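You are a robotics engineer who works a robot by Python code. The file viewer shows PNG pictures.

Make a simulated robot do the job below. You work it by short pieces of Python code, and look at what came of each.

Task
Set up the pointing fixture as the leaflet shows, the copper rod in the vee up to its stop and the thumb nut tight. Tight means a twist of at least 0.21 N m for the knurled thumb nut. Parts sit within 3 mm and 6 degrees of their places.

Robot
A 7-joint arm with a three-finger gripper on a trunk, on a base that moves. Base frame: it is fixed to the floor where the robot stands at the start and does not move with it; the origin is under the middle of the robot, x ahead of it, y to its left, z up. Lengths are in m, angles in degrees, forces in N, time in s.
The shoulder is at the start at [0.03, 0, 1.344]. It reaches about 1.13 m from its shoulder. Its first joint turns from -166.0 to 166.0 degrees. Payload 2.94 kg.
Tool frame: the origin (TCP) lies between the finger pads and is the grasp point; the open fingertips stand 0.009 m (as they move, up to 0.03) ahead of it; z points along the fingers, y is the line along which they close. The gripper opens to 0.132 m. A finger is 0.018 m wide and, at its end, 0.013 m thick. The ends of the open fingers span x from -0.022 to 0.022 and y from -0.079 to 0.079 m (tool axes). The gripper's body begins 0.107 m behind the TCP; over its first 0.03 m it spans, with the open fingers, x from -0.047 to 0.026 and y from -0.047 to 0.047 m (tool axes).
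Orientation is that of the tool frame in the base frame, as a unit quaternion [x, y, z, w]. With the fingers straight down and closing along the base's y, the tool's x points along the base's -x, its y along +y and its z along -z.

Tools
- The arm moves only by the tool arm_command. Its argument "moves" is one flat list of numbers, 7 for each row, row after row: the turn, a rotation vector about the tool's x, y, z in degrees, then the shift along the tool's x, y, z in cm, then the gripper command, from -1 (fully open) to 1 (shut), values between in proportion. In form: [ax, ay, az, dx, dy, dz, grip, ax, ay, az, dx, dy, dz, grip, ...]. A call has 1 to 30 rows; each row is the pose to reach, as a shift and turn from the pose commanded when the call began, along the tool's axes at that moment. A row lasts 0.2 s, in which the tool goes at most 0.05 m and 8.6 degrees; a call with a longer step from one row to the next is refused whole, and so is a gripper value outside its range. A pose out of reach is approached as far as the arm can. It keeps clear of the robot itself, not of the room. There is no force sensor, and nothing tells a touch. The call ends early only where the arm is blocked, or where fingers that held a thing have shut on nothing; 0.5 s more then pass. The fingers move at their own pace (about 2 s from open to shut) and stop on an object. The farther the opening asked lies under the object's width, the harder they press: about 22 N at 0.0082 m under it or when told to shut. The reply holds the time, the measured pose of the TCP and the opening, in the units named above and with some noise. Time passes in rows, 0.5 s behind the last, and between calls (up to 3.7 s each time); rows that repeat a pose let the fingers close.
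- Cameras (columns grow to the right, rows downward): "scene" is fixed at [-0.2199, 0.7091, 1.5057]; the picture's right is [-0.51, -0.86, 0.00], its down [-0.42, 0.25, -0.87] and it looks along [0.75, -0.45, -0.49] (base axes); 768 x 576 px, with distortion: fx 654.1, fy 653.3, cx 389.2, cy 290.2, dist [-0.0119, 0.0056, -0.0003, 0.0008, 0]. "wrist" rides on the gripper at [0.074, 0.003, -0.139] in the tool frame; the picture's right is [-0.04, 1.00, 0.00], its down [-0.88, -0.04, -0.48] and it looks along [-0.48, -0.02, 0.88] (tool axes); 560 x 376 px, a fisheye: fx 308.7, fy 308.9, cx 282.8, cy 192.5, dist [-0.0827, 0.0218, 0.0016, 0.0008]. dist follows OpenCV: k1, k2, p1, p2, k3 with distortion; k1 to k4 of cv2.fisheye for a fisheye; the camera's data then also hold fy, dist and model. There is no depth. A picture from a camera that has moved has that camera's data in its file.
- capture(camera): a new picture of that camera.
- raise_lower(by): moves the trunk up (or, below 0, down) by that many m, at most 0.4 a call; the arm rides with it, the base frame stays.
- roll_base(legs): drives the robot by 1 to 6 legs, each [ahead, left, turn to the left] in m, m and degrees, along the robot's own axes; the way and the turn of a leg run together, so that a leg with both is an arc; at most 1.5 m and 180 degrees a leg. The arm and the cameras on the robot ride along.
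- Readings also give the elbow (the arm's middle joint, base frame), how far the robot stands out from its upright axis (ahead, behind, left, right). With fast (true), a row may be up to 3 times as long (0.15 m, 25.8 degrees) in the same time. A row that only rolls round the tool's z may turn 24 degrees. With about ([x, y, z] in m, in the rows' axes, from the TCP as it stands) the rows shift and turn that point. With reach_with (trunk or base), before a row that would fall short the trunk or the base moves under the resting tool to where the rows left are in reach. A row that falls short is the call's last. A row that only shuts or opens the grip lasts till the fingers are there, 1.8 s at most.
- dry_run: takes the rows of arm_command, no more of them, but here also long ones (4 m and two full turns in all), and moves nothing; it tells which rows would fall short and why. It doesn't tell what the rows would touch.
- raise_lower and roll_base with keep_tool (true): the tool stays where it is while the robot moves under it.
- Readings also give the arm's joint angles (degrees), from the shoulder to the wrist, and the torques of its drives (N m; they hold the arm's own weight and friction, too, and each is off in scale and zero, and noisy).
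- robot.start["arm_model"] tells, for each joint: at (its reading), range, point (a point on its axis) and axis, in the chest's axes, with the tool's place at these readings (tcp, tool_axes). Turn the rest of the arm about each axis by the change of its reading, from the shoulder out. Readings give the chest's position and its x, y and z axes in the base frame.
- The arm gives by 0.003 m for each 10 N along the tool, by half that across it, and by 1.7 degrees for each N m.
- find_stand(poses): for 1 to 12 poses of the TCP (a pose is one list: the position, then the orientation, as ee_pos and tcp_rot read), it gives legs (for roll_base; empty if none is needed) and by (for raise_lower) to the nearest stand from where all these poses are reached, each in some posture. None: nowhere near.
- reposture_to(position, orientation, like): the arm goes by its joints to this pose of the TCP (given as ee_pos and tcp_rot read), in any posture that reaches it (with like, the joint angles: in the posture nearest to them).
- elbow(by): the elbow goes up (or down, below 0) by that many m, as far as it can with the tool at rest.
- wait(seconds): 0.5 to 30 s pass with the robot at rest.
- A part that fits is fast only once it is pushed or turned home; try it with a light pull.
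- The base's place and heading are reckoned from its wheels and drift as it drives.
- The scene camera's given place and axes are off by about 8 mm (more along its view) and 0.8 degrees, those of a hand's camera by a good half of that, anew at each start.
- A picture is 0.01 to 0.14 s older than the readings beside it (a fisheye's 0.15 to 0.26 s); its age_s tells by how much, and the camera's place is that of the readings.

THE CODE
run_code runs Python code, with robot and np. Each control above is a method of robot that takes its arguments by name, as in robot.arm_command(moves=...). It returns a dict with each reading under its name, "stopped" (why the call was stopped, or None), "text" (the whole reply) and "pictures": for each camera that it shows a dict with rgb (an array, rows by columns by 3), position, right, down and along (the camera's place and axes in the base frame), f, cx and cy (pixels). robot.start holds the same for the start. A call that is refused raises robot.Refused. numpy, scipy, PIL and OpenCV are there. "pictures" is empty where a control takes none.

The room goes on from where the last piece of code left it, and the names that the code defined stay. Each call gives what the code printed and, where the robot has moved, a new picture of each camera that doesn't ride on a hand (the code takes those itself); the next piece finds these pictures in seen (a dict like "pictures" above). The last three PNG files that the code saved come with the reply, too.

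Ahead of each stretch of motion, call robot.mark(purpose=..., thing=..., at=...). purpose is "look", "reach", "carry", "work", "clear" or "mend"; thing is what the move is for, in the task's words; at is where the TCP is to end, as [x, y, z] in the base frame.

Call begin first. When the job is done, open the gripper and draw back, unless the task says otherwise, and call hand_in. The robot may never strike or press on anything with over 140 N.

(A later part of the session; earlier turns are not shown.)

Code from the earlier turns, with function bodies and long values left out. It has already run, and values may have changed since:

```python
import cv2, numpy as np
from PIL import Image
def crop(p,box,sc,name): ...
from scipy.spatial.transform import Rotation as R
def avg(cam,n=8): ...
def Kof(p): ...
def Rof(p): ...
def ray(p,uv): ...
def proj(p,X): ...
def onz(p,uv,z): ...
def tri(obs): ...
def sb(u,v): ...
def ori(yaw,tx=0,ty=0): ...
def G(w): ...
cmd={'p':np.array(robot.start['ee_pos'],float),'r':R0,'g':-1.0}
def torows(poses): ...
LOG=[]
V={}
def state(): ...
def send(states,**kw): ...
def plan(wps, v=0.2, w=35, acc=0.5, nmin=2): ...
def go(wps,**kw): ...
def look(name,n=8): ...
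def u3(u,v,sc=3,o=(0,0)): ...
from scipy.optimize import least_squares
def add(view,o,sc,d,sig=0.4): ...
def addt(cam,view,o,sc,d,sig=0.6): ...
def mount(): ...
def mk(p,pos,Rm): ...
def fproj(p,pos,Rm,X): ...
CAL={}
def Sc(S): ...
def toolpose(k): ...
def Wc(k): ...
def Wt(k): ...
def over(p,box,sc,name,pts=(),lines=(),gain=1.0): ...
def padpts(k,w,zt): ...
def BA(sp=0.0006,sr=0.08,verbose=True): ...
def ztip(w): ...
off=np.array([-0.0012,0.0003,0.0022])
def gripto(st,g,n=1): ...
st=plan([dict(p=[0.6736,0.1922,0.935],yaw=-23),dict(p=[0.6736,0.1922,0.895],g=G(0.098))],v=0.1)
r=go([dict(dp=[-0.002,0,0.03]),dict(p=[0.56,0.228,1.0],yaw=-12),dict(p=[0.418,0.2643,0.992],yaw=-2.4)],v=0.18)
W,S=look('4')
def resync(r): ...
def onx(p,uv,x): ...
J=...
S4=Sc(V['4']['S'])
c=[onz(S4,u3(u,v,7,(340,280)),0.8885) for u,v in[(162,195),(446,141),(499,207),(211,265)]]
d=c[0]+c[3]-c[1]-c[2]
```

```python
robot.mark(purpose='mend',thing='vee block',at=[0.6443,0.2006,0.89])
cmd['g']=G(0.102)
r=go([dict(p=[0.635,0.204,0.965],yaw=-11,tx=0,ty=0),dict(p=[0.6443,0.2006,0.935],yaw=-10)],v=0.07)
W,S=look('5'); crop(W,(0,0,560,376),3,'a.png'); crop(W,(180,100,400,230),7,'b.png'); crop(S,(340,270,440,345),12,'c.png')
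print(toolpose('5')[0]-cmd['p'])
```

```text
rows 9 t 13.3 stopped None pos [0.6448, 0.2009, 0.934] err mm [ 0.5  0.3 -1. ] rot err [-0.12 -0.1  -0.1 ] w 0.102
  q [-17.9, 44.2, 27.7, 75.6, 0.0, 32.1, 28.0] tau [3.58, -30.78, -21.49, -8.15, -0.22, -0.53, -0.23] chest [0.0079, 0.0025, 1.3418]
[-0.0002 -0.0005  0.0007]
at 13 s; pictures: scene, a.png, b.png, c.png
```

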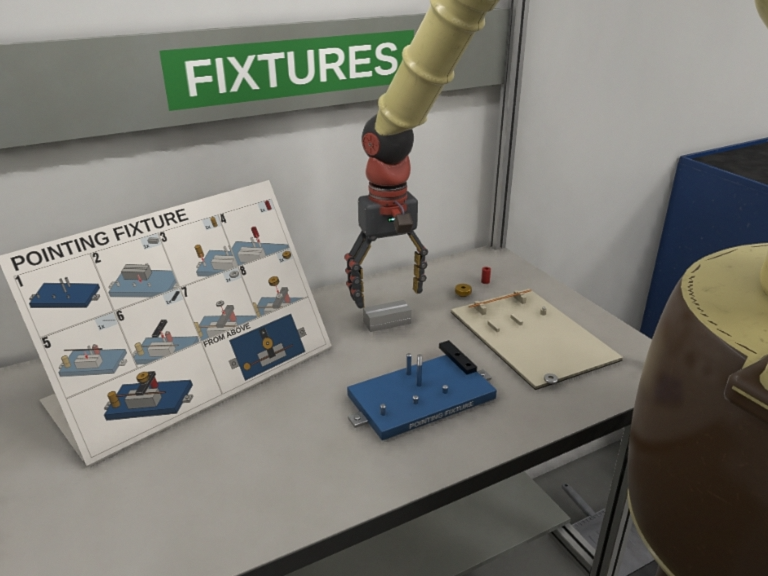

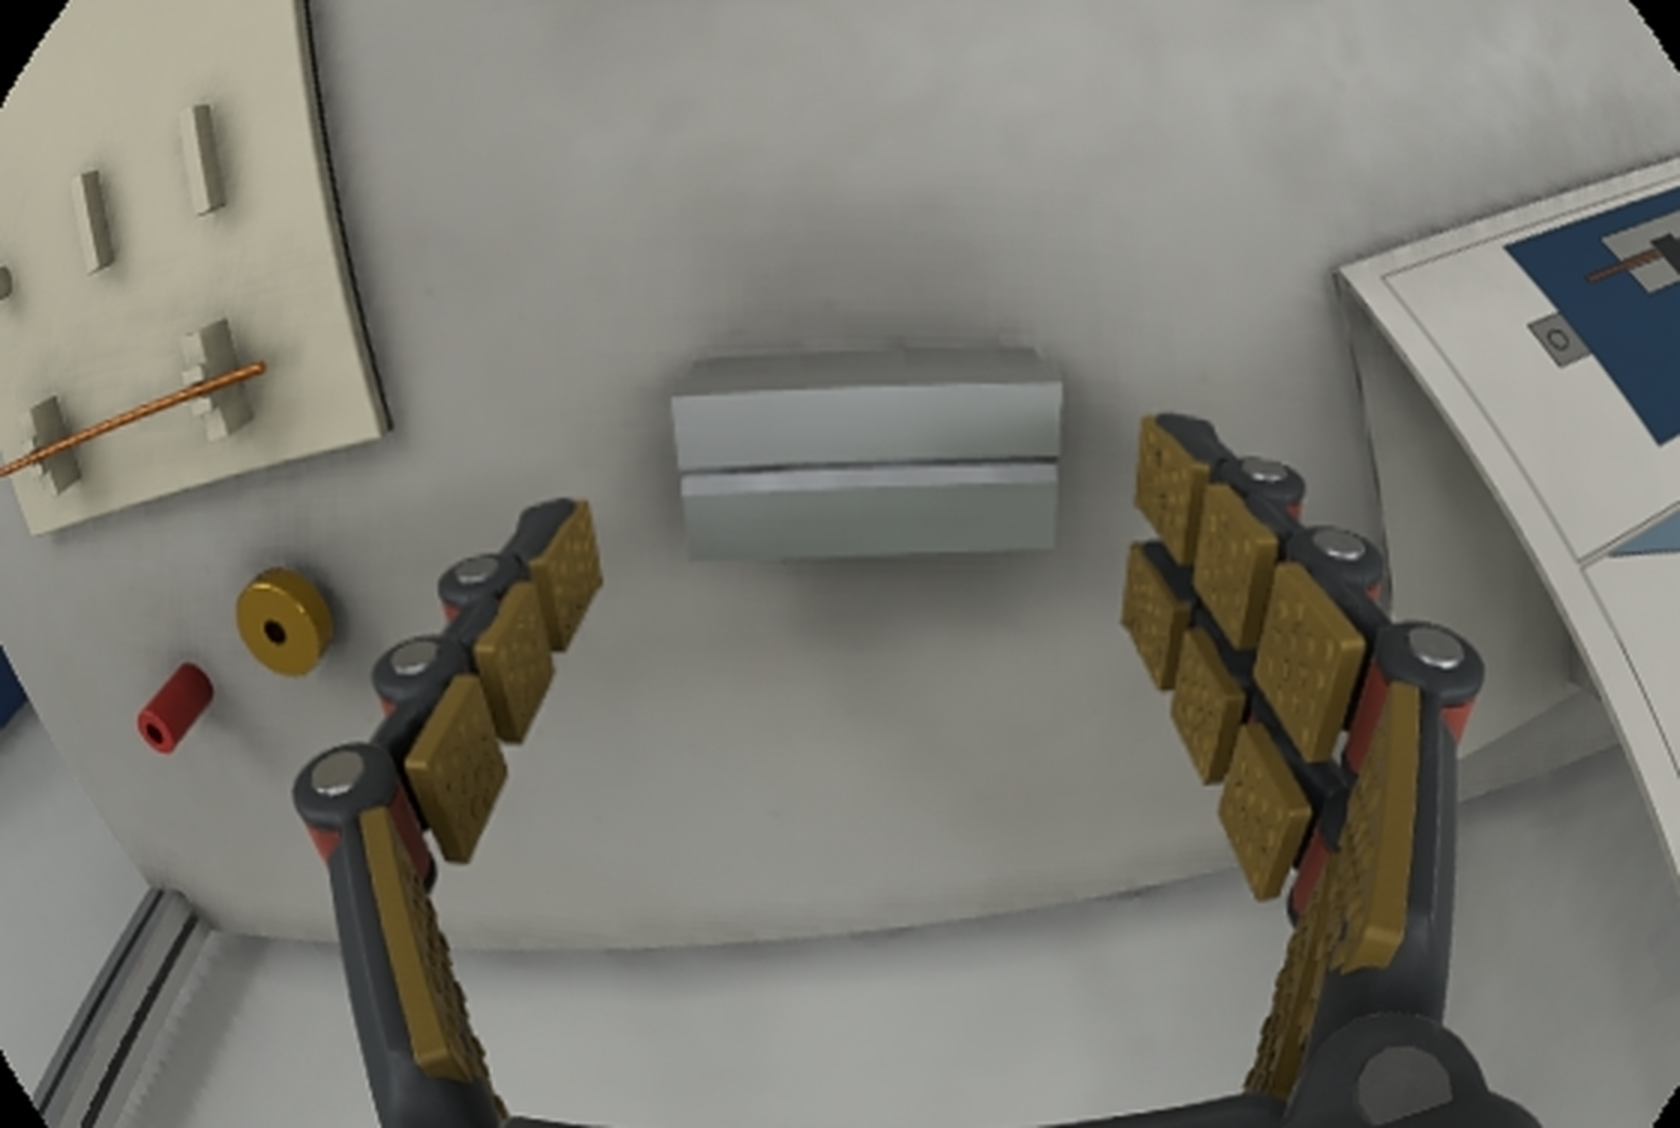

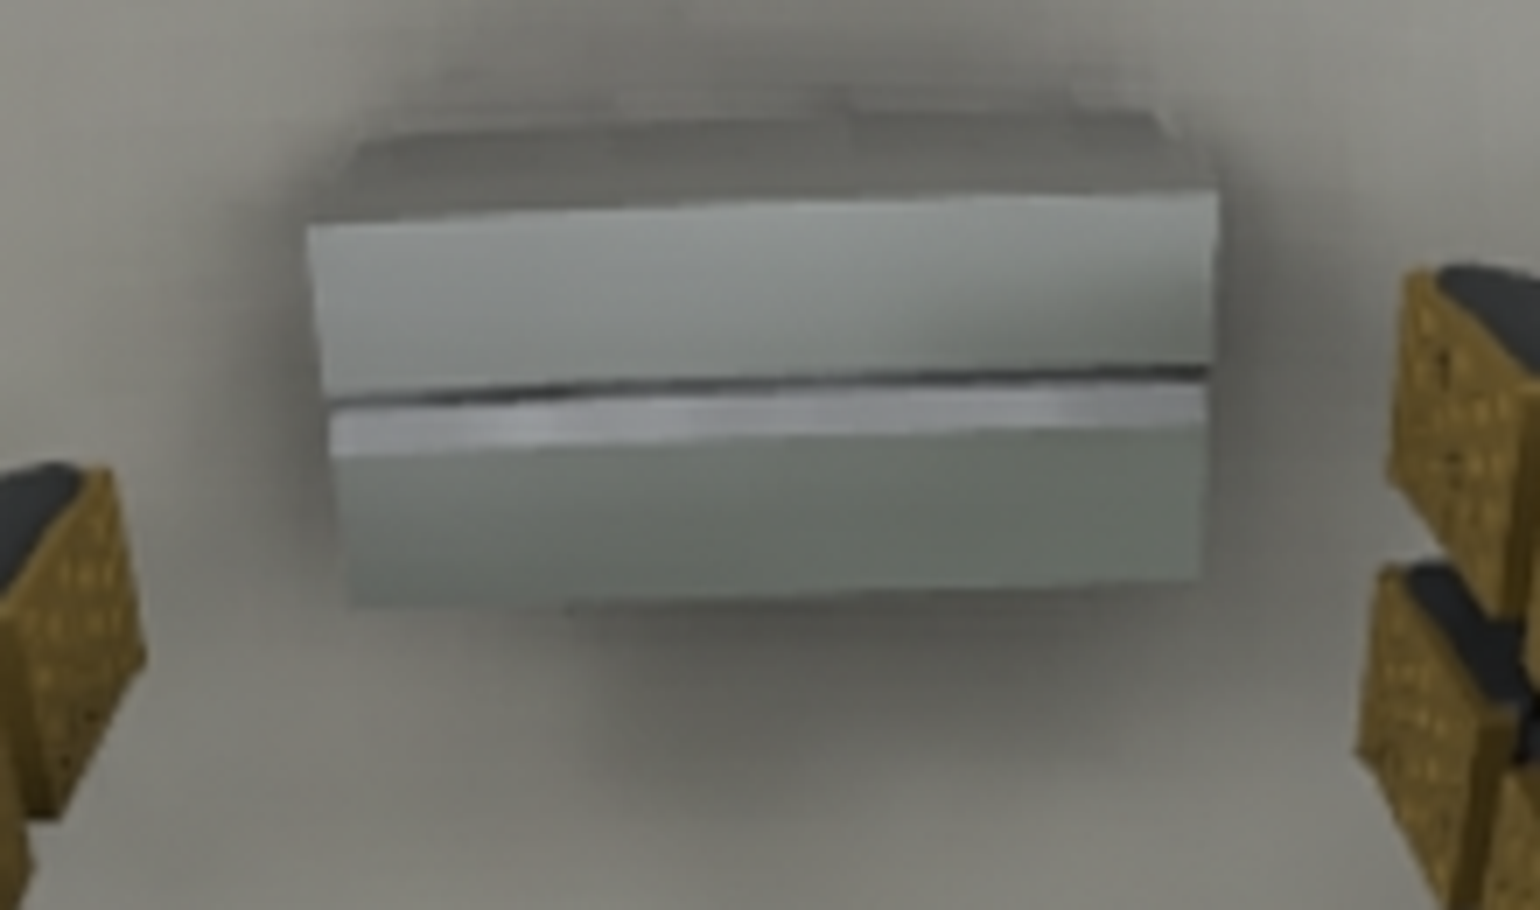

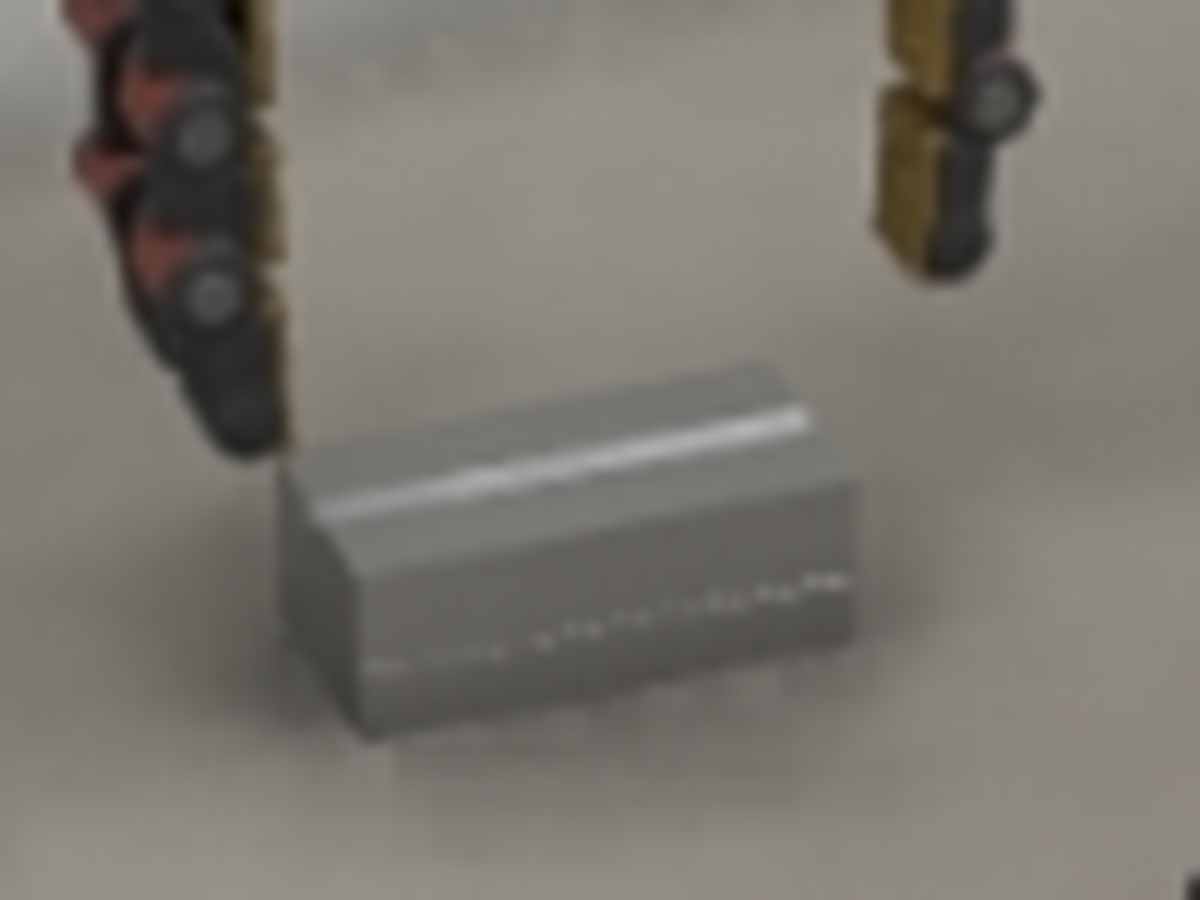

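```python
c=np.array([onz(Wc('5'),u3(u,v,7,(180,100)),0.8887) for u,v in[(1199,579),(352,606),(306,228),(1218,190)]])
ctr=c.mean(0); d=c[0]+c[3]-c[1]-c[2]; yw=-np.degrees(np.arctan2(d[0],d[1])); print(c,ctr,yw,np.linalg.norm(d)/2)
robot.mark(purpose='mend',thing='vee block',at=[ctr[0],ctr[1],0.89])
st=plan([dict(p=[ctr[0],ctr[1],0.890],yaw=yw)],v=0.08)
r=send(gripto(st,1.0,2))
W,S=look('6')
robot.mark(purpose='carry',thing='vee block',at=[0.4063,0.2648,0.906])
r=go([dict(dp=[0,0,0.012])],v=0.02)
W,S=look('7')
crop(np.vstack([V['6']['W']['rgb'][110:260],V['7']['W']['rgb'][110:260]]),(160,0,440,300),4,'a.png'); crop(S,(340,270,440,345),12,'c.png')
print(toolpose('6')[0]-V['6']['state'][:3],toolpose('7')[0]-cmd['p'])
```

```text
[[0.6691 0.238  0.8887]
 [0.6549 0.1591 0.8887]
 [0.6179 0.1656 0.8887]
 [0.6312 0.2445 0.8887]] [0.6433 0.2018 0.8887] -9.880676756112738 0.08008293007808984
rows 8 t 16.4 stopped None pos [0.6447, 0.2018, 0.8891] err mm [ 1.4  0.  -0.9] rot err [-0.21  0.25 -0.22] w 0.08
  q [-18.1, 49.0, 28.3, 72.4, -0.1, 30.0, 28.3] tau [4.63, -32.81, -21.2, -7.77, 0.03, -0.72, -0.37] chest [0.008, 0.0027, 1.3418]
rows 6 t 18.0 stopped None pos [0.6439, 0.2014, 0.9012] err mm [ 0.6 -0.4 -0.8] rot err [ 0.22 -0.13 -0.22] w 0.08
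  q [-18.0, 47.3, 28.4, 73.6, 0.3, 30.1, 27.8] tau [3.52, -36.21, -23.62, -8.33, -0.27, -0.56, -0.29] chest [0.0085, 0.0039, 1.3427]
[ 0.0008 -0.0007  0.0002] [0.0012 0.0007 0.0003]
at 18 s; pictures: scene, a.png, c.png
```

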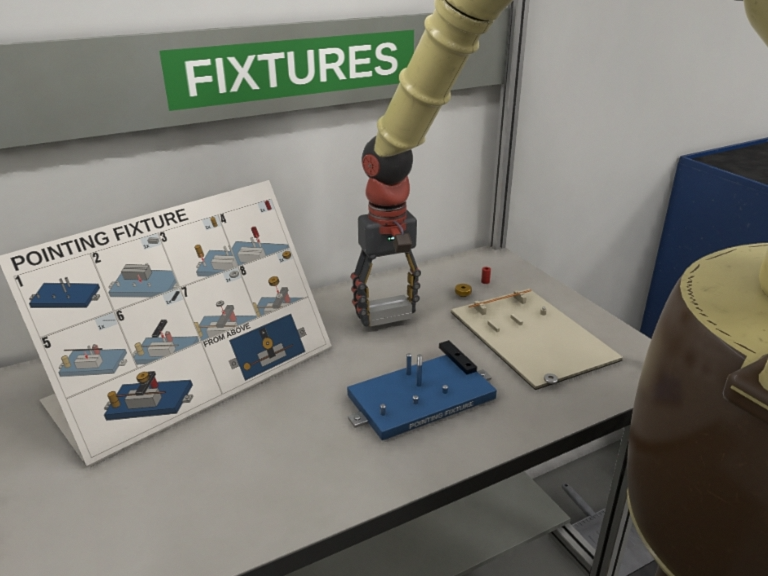

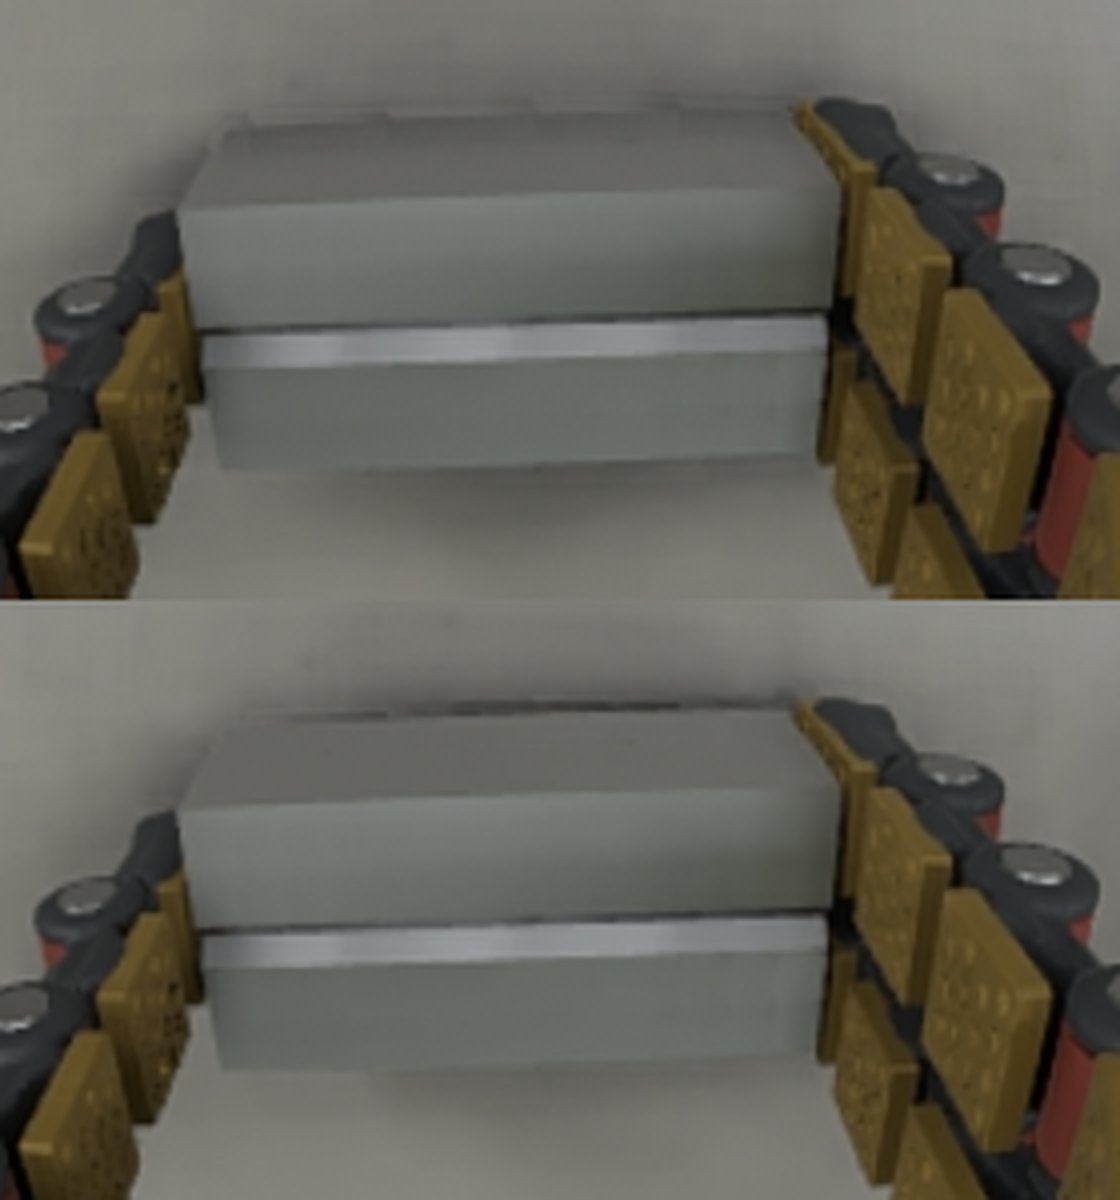

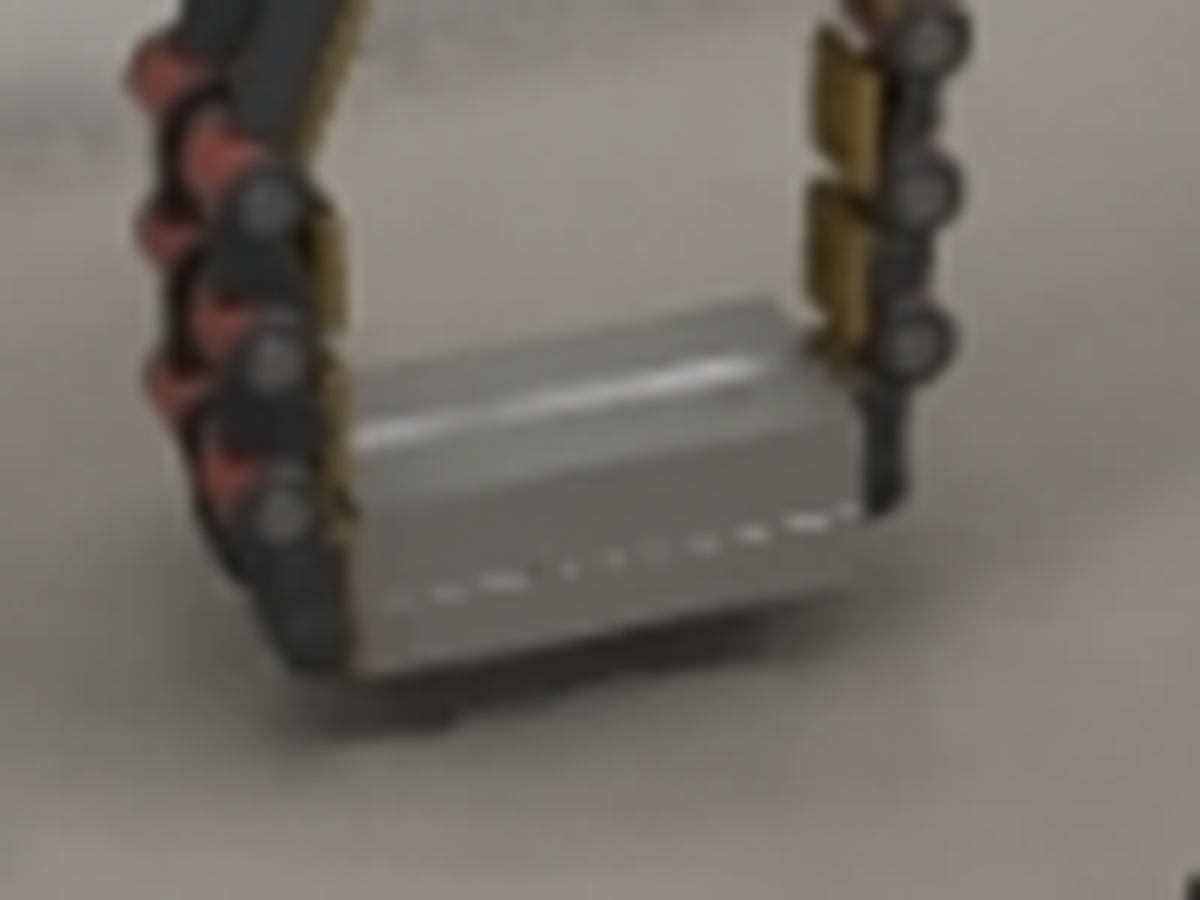

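```python
robot.mark(purpose='carry',thing='vee block',at=[0.4063,0.2648,0.906])
r=go([dict(p=[0.53,0.24,0.978],yaw=-5),dict(p=[0.416,0.2643,0.982],yaw=-2.4)],v=0.11,acc=0.8)
if r['stopped']: resync(r)
W,S=look('8'); crop(W,(0,0,560,376),3,'a.png'); crop(W,(160,30,420,230),6,'b.png'); crop(S,(340,280,510,445),7,'c.png')
```

```text
rows 16 t 21.7 stopped None pos [0.4167, 0.2631, 0.9817] err mm [ 0.7 -1.2 -0.3] rot err [ 0.    0.   -0.01] w 0.08
  q [-34.1, 20.9, 38.1, 102.7, 0.3, 18.2, 36.2] tau [3.18, -25.26, -20.18, -6.08, -0.22, -0.76, -0.33] chest [0.0056, 0.0041, 1.3415]
at 22 s; pictures: scene, a.png, b.png, c.png
```

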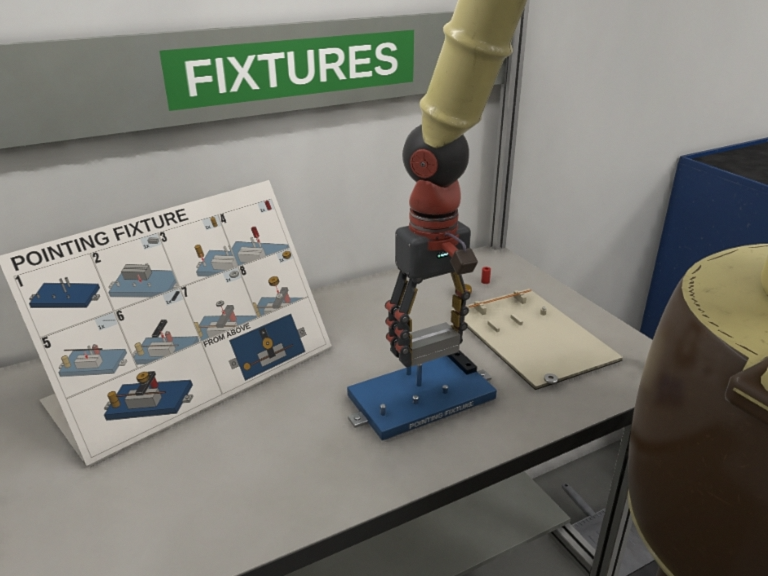

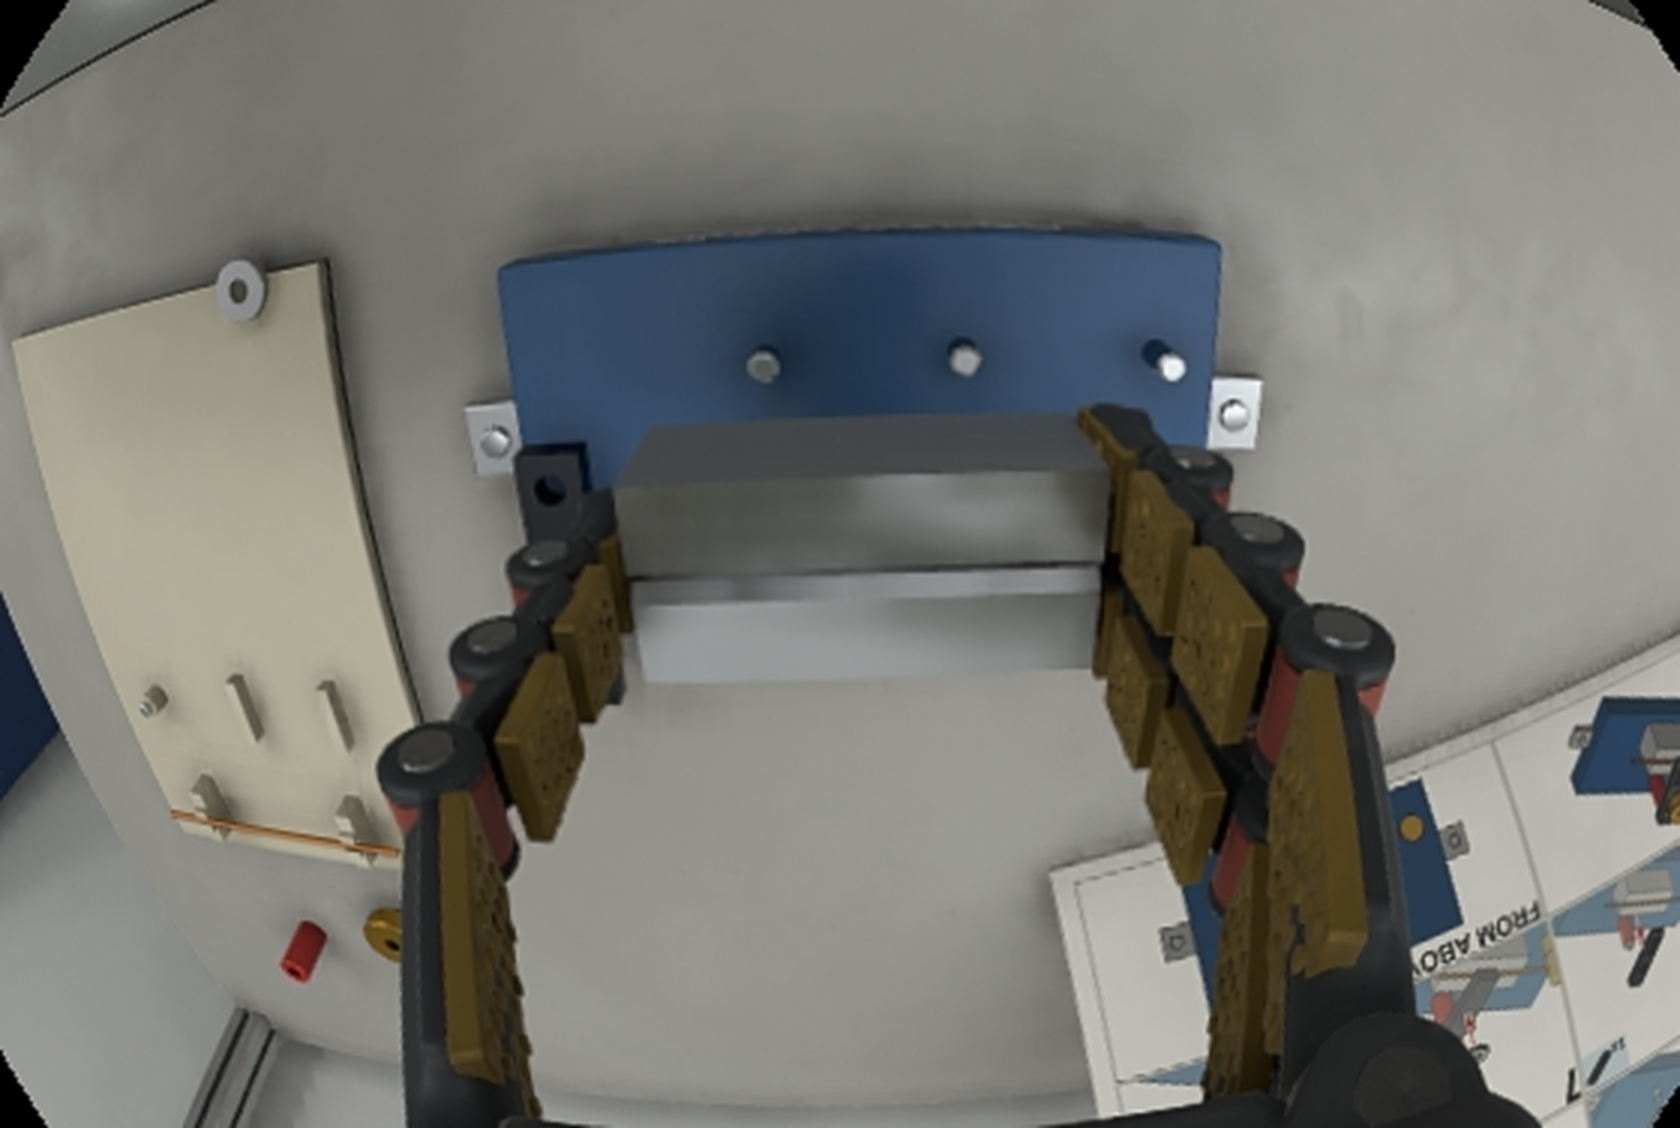

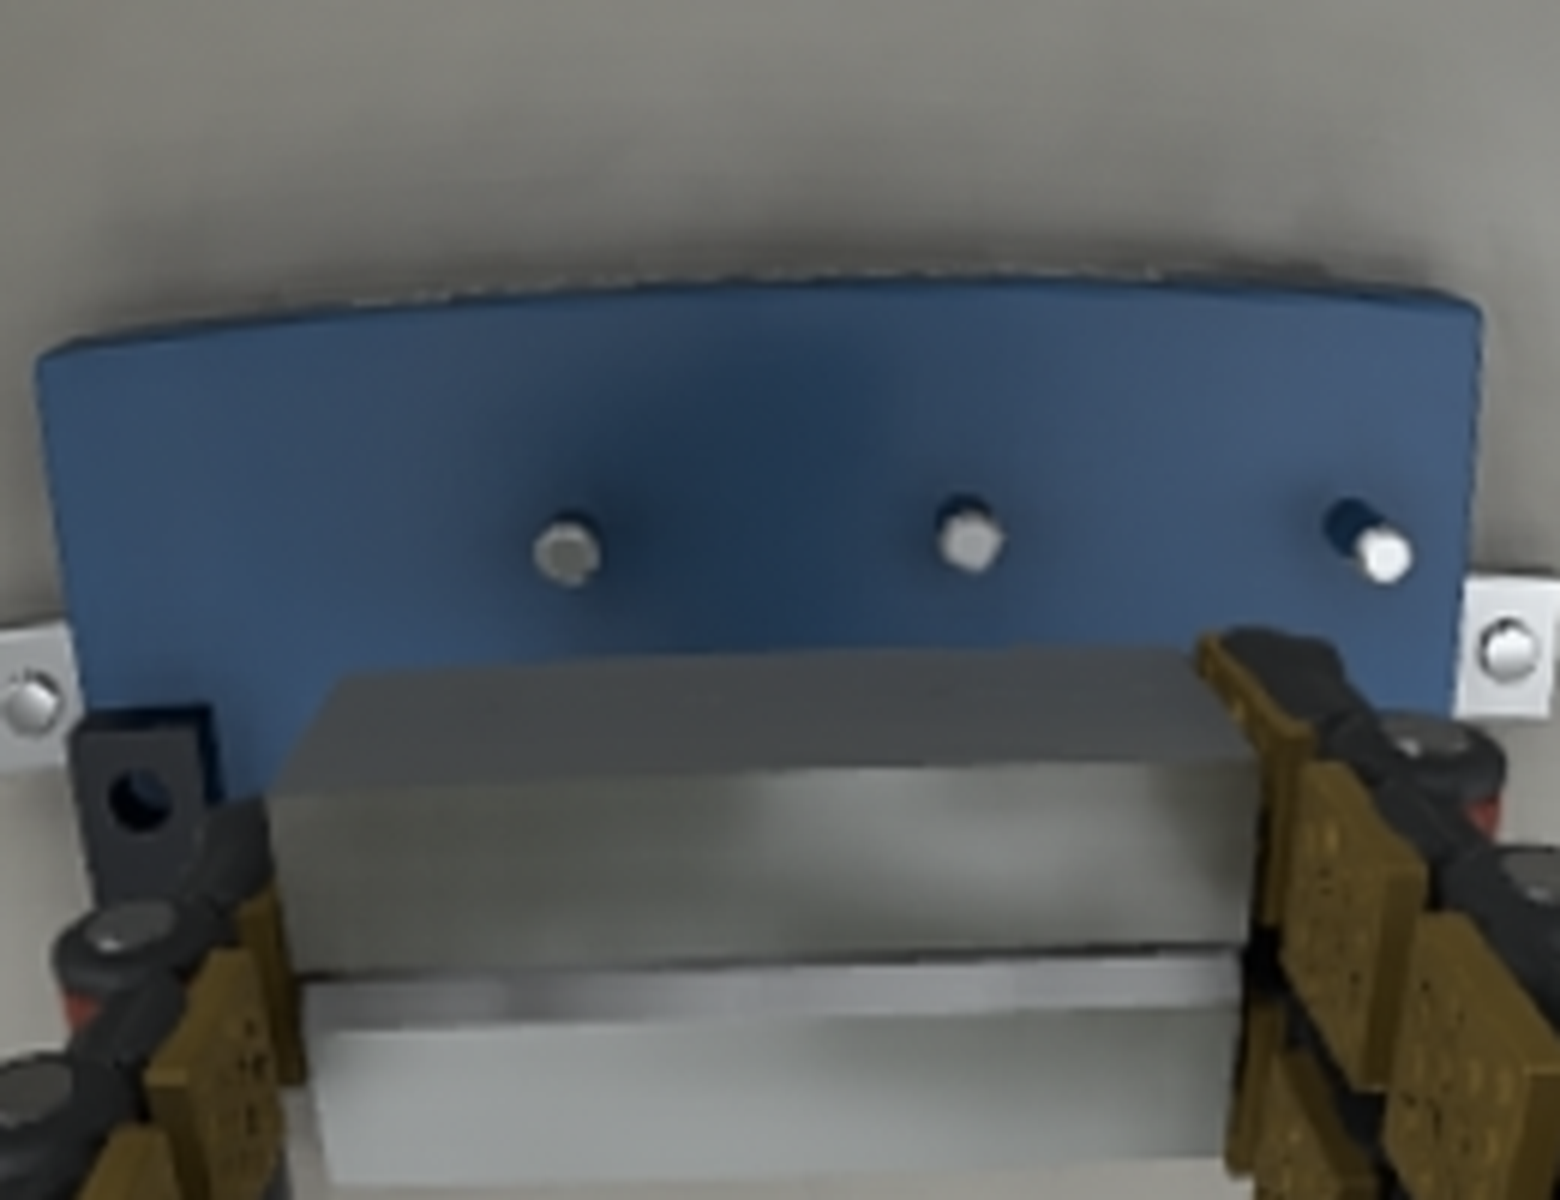

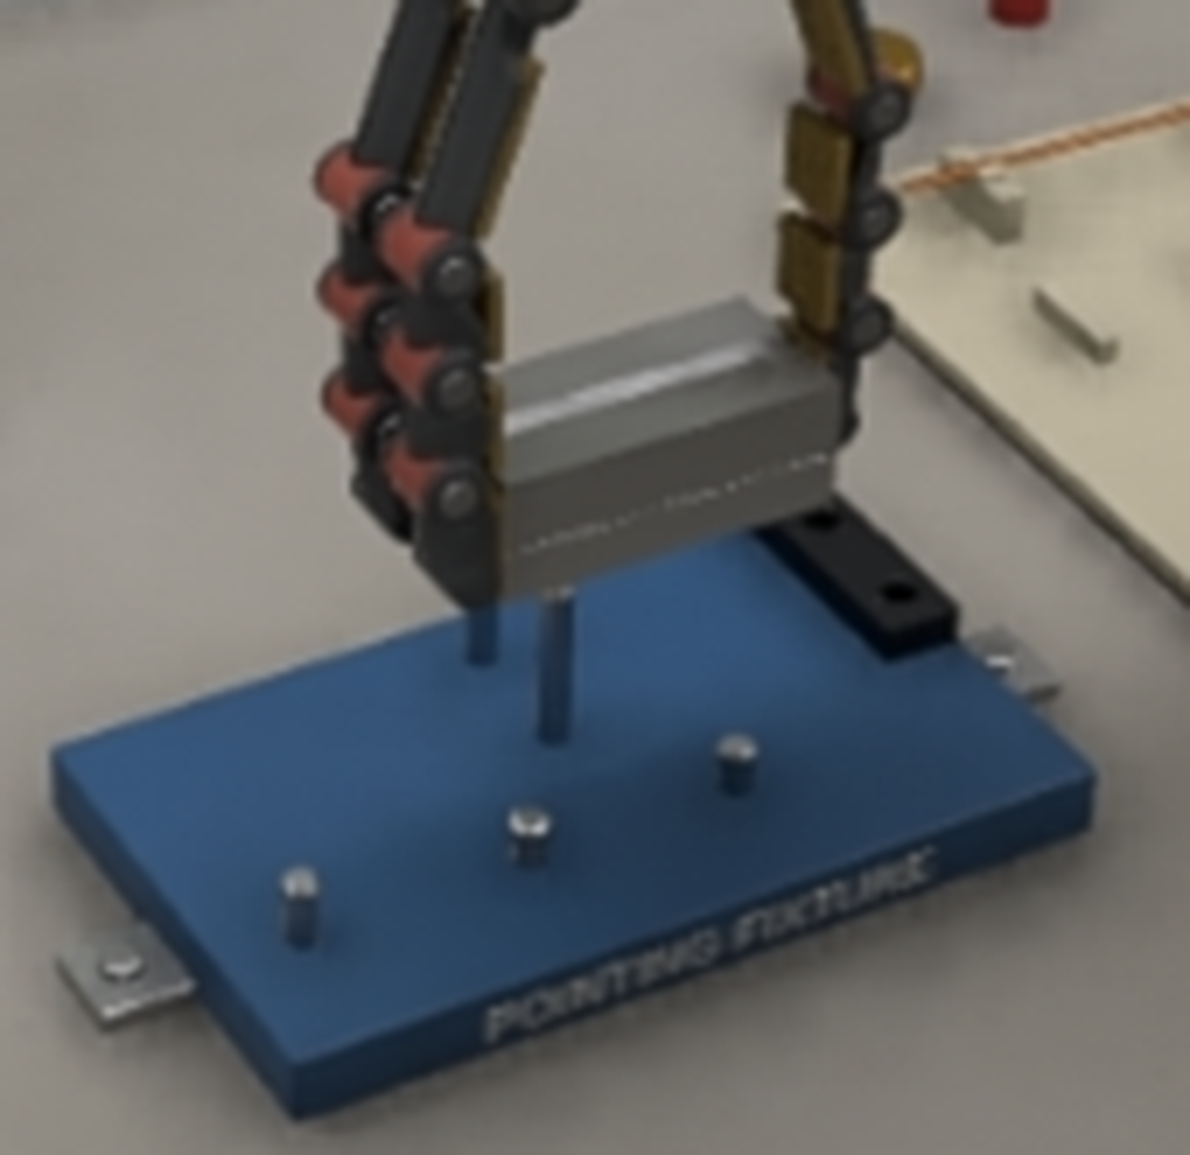

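```python
add('8',(160,30),6,dict(plFR=(37,361),plFL=(1483,313),pin2=(566,553),pin1=(972,540),pinS=(1387,556),h1=(141,799),boltR=(30,705),boltL=(1509,653)))
add('8',(0,0),3,dict(washer=(239,291),bNL=(319,262),bNR=(13,341),red=(294,970),peg=(144,709),rodR=(171,814)),0.5)
add('S',(340,330),8,dict(boltL=(139,702)))
add('5',(0,0),3,dict(bFL=(381,436),bFR=(34,536),nut=(275,631),red=(153,735),rodL=(264,367)),0.5)
add('4',(0,0),3,dict(bFL=(481,555),bFR=(167,642),nut=(403,708),red=(296,796),rodL=(385,513),rodR=(141,596),peg=(109,451),sN2=(555,161),sN1=(624,138)),0.5)
add('3',(0,0),3,dict(bFL=(297,493),bFR=(18,683),nut=(247,738),red=(163,867),rodL=(152,449)),0.5)
BA()
def fitbox(p,obs,dims,x0,free=(0,1,2,3,4,5),extra=None):
    x0=np.array(x0,float)
    def full(y): x=x0.copy(); x[list(free)]=y; return x
    def f(y):
        x=full(y); Rm=R.from_rotvec(x[3:],degrees=True).as_matrix()
        return np.concatenate([proj(pp,x[:3]+Rm@(np.array(s)*dims/2))-uv for pp,s,uv in obs])
    s=least_squares(f,x0[list(free)],x_scale=np.array([.001]*3+[1]*3)[list(free)]); return full(s.x),s.fun.round(1)
def St(k):
    pt,Rt=toolpose(k); c,Rm=CAL['C']['S']; return mk(V[k]['S'],Rt.T@(c-pt),Rt.T@Rm)
o=lambda u,v:np.array(u3(u,v,6,(160,30))); o2=lambda u,v:np.array(u3(u,v,7,(340,280)))
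w_=Wt('8'); s_=St('8')
obs=[(w_,(1,-1,1),o(340,678)),(w_,(1,-1,-1),o(268,798)),(w_,(1,1,-1),o(1260,762)),(w_,(-1,-1,-1),o(330,1185)),(w_,(-1,1,-1),o(1227,1157)),(w_,(1,1,1),o(1178,650)),(s_,(1,-1,-1),o2(839,377)),(s_,(-1,-1,-1),o2(744,295)),(s_,(1,-1,1),o2(833,498))]
print(fitbox(None,obs,np.array([.038,.08,.029]),[0,0,.015,0,0,0]))
print(fitbox(None,obs,np.array([.038,.08,.029]),[0,0,.015,0,0,0],(0,1,2,5)))
```

```text
cost 57.749995094896235 n 403 161
  res 1 vBNR [-1.16 -0.11]
  res 4 peg [-0.95 -0.31]
  tres S 2 t 1 0 [ 0.86 -0.45]
  tres W 1 f1 -1 1 [0.85 0.23]
scene [-0.0116  0.0028 -0.0029] [0.2591 0.2856 0.1802] wrist [ 0.0008 -0.003   0.0075] [-0.123  -0.402  -0.2722] sd [0.0004 0.0003 0.0008] [0.075  0.1036 0.0602]
geo [0.0089 0.013  0.0242 0.0015 0.0004] {'0': array([0.132 , 0.0089]), '1': array([0.1072, 0.0196]), '2': array([0.1072, 0.0197])}
0 [-0.3867 -0.3708 -0.5665] [-0.0101  0.0052 -0.1007] tcp-cmd [-0.2692 -0.2995 -2.5033]
1 [ 0.2231  1.112  -0.2062] [ 0.0585 -0.0203  0.0002] tcp-cmd [-1.0322  0.34   -0.6804]
2 [-0.5053 -0.1161  0.0182] [-0.1682  0.0421  0.2484] tcp-cmd [-0.1245  0.3957 -0.272 ]
3 [ 0.3049 -0.4882  0.4958] [-0.0323  0.0033  0.0191] tcp-cmd [-0.7012  0.7104  0.1759]
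4 [ 0.6904 -0.3599  0.178 ] [ 0.0196 -0.0097  0.055 ] tcp-cmd [ 0.8713 -0.8563 -1.3084]
5 [-0.2314  0.1015 -0.4215] [ 0.0398  0.0102 -0.0263] tcp-cmd [-0.3833 -0.4276  0.1089]
8 [0.0004 0.3485 0.5195] [ 0.0068 -0.0015 -0.0047] tcp-cmd [ 1.2084 -0.9999 -0.2359]
bFL [0.6127 0.0806 0.8642] [0.0005 0.0005 0.0009]
bFR [ 0.5987 -0.0977  0.8643] [0.0006 0.0008 0.0009]
bNL [0.3552 0.101  0.8643] [0.0006 0.0006 0.0009]
bNR [ 0.3409 -0.0774  0.8643] [0.0007 0.0007 0.0009]
boltL [0.4319 0.3764 0.8653] [0.0008 0.0007 0.0012]
boltR [0.4229 0.1527 0.8659] [0.0006 0.0005 0.001 ]
h1 [0.4325 0.1753 0.8855] [0.0005 0.0005 0.0009]
h2 [0.4646 0.1734 0.8855] [0.0006 0.0006 0.0009]
leaf [0.6221 0.3257 0.8653] [0.0009 0.0014 0.0023]
nut [0.6554 0.0211 0.8745] [0.0006 0.0007 0.001 ]
peg [ 0.5123 -0.0567  0.8784] [0.0006 0.0006 0.0009]
pin1 [0.4061 0.2912 0.887 ] [0.0006 0.0005 0.001 ]
pin2 [0.404  0.2395 0.887 ] [0.0006 0.0005 0.001 ]
pinS [0.4084 0.3458 0.8922] [0.0006 0.0006 0.0011]
plBL [0.4923 0.3615 0.8747] [0.0008 0.0007 0.001 ]
plFL [0.3776 0.3661 0.8747] [0.0007 0.0006 0.001 ]
plFR [0.3695 0.1678 0.8746] [0.0006 0.0005 0.001 ]
plFRb [0.3689 0.168  0.859 ] [0.0006 0.0006 0.001 ]
post [0.4713 0.263  0.914 ] [0.0007 0.0006 0.0011]
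red [ 0.6745 -0.0495  0.8887] [0.0007 0.0008 0.001 ]
rodL [0.582  0.0632 0.8809] [0.0005 0.0005 0.0009]
rodR [ 0.571  -0.0767  0.881 ] [0.0007 0.0009 0.0009]
sN1 [0.507  0.1812 0.8855] [0.0005 0.0005 0.0009]
sN2 [0.5055 0.1617 0.8855] [0.0006 0.0005 0.0009]
stud [0.4392 0.2643 0.9321] [0.0007 0.0006 0.0011]
vBNL [0.671  0.2374 0.859 ] [0.0007 0.0006 0.001 ]
vBNR [0.6402 0.1635 0.859 ] [0.0006 0.0005 0.001 ]
vTFL [0.7063 0.2222 0.8878] [0.0007 0.0005 0.001 ]
vTFR [0.6747 0.1486 0.8878] [0.0007 0.0006 0.001 ]
vTNL [0.6707 0.237  0.8878] [0.0007 0.0005 0.001 ]
vTNR [0.6401 0.1634 0.8878] [0.0006 0.0005 0.001 ]
washer [0.356  0.0692 0.8696] [0.0006 0.0006 0.001 ]
(array([ 0.0001, -0.0002,  0.016 ,  0.1047, -0.6409, -0.0009]), array([-0.5,  0.1, -0.1, -0.3,  0.2, -0. ,  0.5,  0.5, -0.8,  0. ,  0.6,
       -0.1,  0.2,  0.8, -0.4, -0.1,  0. , -0.1]))
(array([ 0.0002, -0.0002,  0.016 ,  0.    ,  0.    , -0.0457]), array([-0.6, -0.1, -0.2,  0. ,  0.2,  0.3,  0.6,  0.4, -0.9, -0.1,  0.8,
       -0.4,  0.2,  0.7, -0.4,  0. ,  0.1, -0. ]))
at 22 s; pictures: none, as the robot has not moved
```

```python
X=CAL['X']; mid=(X['pin1']+X['pin2'])/2
pt,Rt=toolpose('8'); print('rot err',(R.from_matrix(Rt)*cmd['r'].inv()).as_rotvec(degrees=True))
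b=pt+Rt@np.array([0,-0.0002,0.0305]); dp=mid+[0,0,0.0045]-b; print(dp)
robot.mark(purpose='carry',thing='vee block',at=[0.405,0.2655,0.905])
r=go([dict(dp=[dp[0],dp[1],-0.02]),dict(dp=[0,0,dp[2]+0.02])],v=0.07)
W,S=look('9')
over(Wc('9'),(120,50,460,240),5,'a.png',[X[n] for n in('plFR','plFL','pinS','boltR','boltL','h1')]); crop(S,(340,320,510,445),8,'c.png')
```

```text
rot err [-0.0664  0.1207  0.0084]
[-0.0121  0.0023 -0.0597]
rows 8 t 23.5 stopped None pos [0.4069, 0.267, 0.9218] err mm [ 3.   0.4 -0.5] rot err [-0.11  0.12  0.22] w 0.08
  q [-35.2, 27.0, 41.2, 99.3, 0.4, 12.3, 37.2] tau [3.17, -27.33, -18.36, -3.55, -0.28, -0.79, -0.23] chest [0.0058, 0.0046, 1.3415]
at 24 s; pictures: scene, a.png, c.png
```

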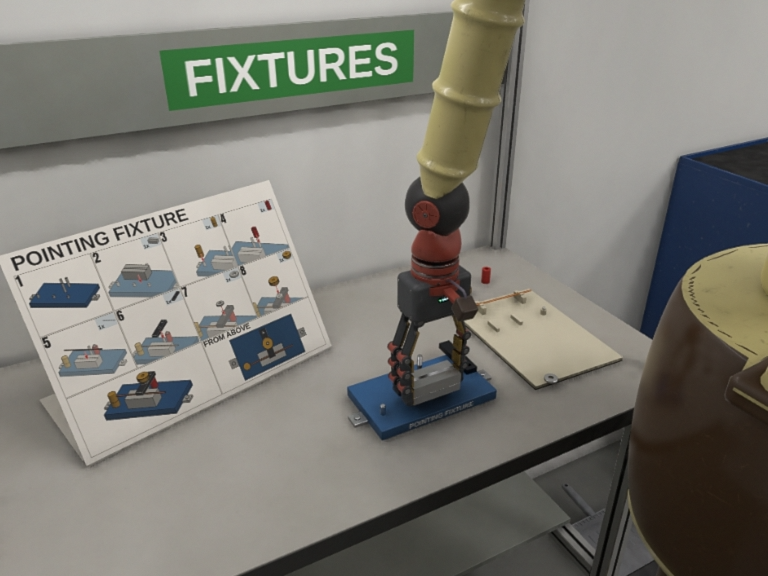

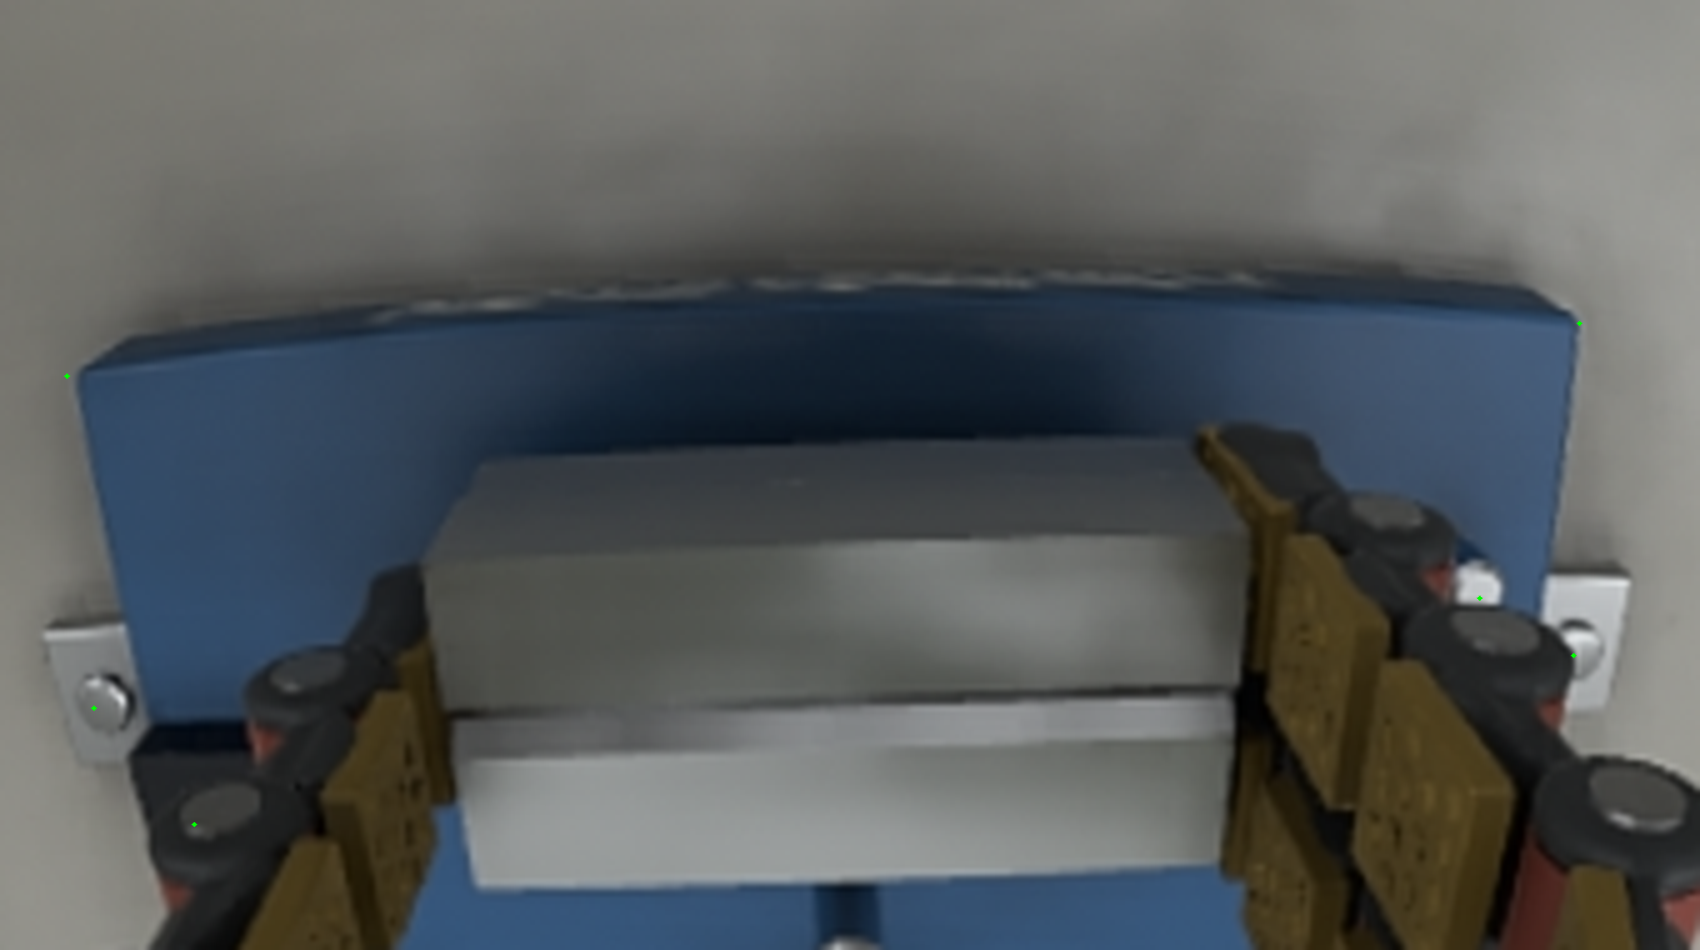

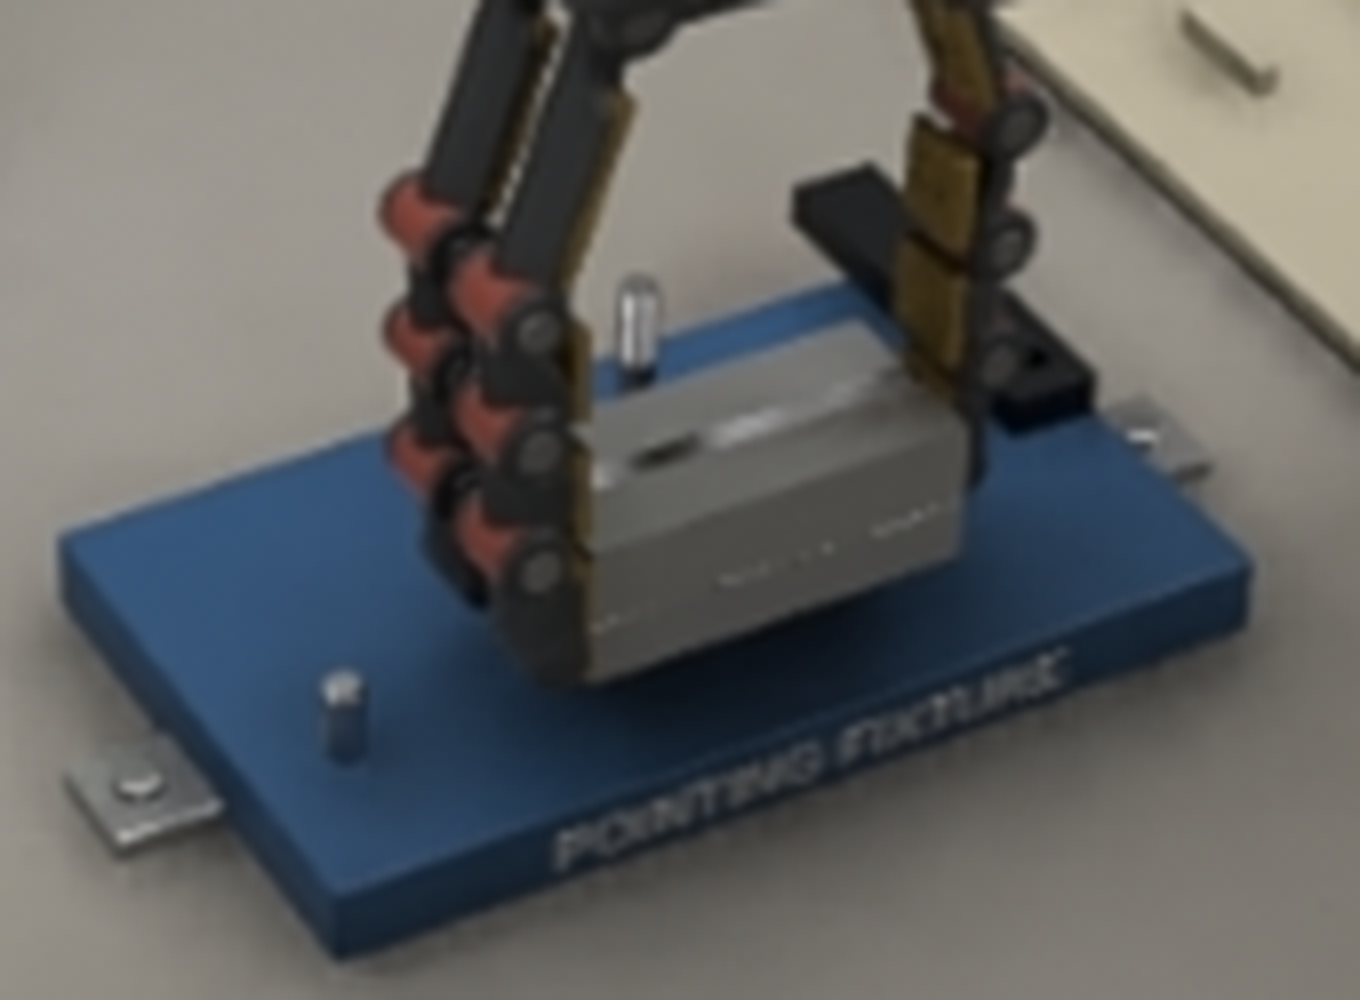

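```python
old=V['9']['W']; W,S=look('9')
print(old['position'],W['position'],old['age_s'],W['age_s'],np.abs(old['rgb'].astype(int)-W['rgb']).mean())
print(cv2.phaseCorrelate(old['rgb'][90:140,120:200].mean(2),W['rgb'][90:140,120:200].mean(2)))
def patches(p,d,name,h=10,sc=14,cols=5,gain=1.0):
    # zoomed tiles around predicted points; green cross = prediction; ticks each px
    tiles=[]
    for n,Xp in d.items():
        uv=proj(p,Xp); N=2*h*sc
        M=np.array([[1/sc,0,uv[0]-h],[0,1/sc,uv[1]-h]])
        t=cv2.warpAffine(np.clip(p['rgb']*gain,0,255).astype(np.uint8),M,(N,N),flags=cv2.INTER_CUBIC|cv2.WARP_INVERSE_MAP)
        cv2.drawMarker(t,(N//2,N//2),(0,255,0),cv2.MARKER_CROSS,12,1); cv2.putText(t,str(n),(4,16),0,.55,(255,255,0),1); cv2.rectangle(t,(0,0),(N-1,N-1),(0,0,0),1); tiles.append(t)
    while len(tiles)%cols: tiles.append(np.zeros_like(tiles[0]))
    Image.fromarray(np.vstack([np.hstack(tiles[i:i+cols]) for i in range(0,len(tiles),cols)])).save(name)
patches(Wc('9'),{n:X[n] for n in('plFR','plFL','plFRb','boltR','boltL','stud','post','washer','bNL','pinS')},'a.png',h=15,sc=10,gain=1.3)
crop(W,(0,0,560,376),3,'b.png')
```

```text
[0.3317 0.2725 1.0601] [0.3317 0.2725 1.0601] 0.209 0.209 1.7962148556231003
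((-0.012476646571933259, -0.07962479329087202), 0.994345818457679)
at 24 s; pictures: a.png, b.png
```

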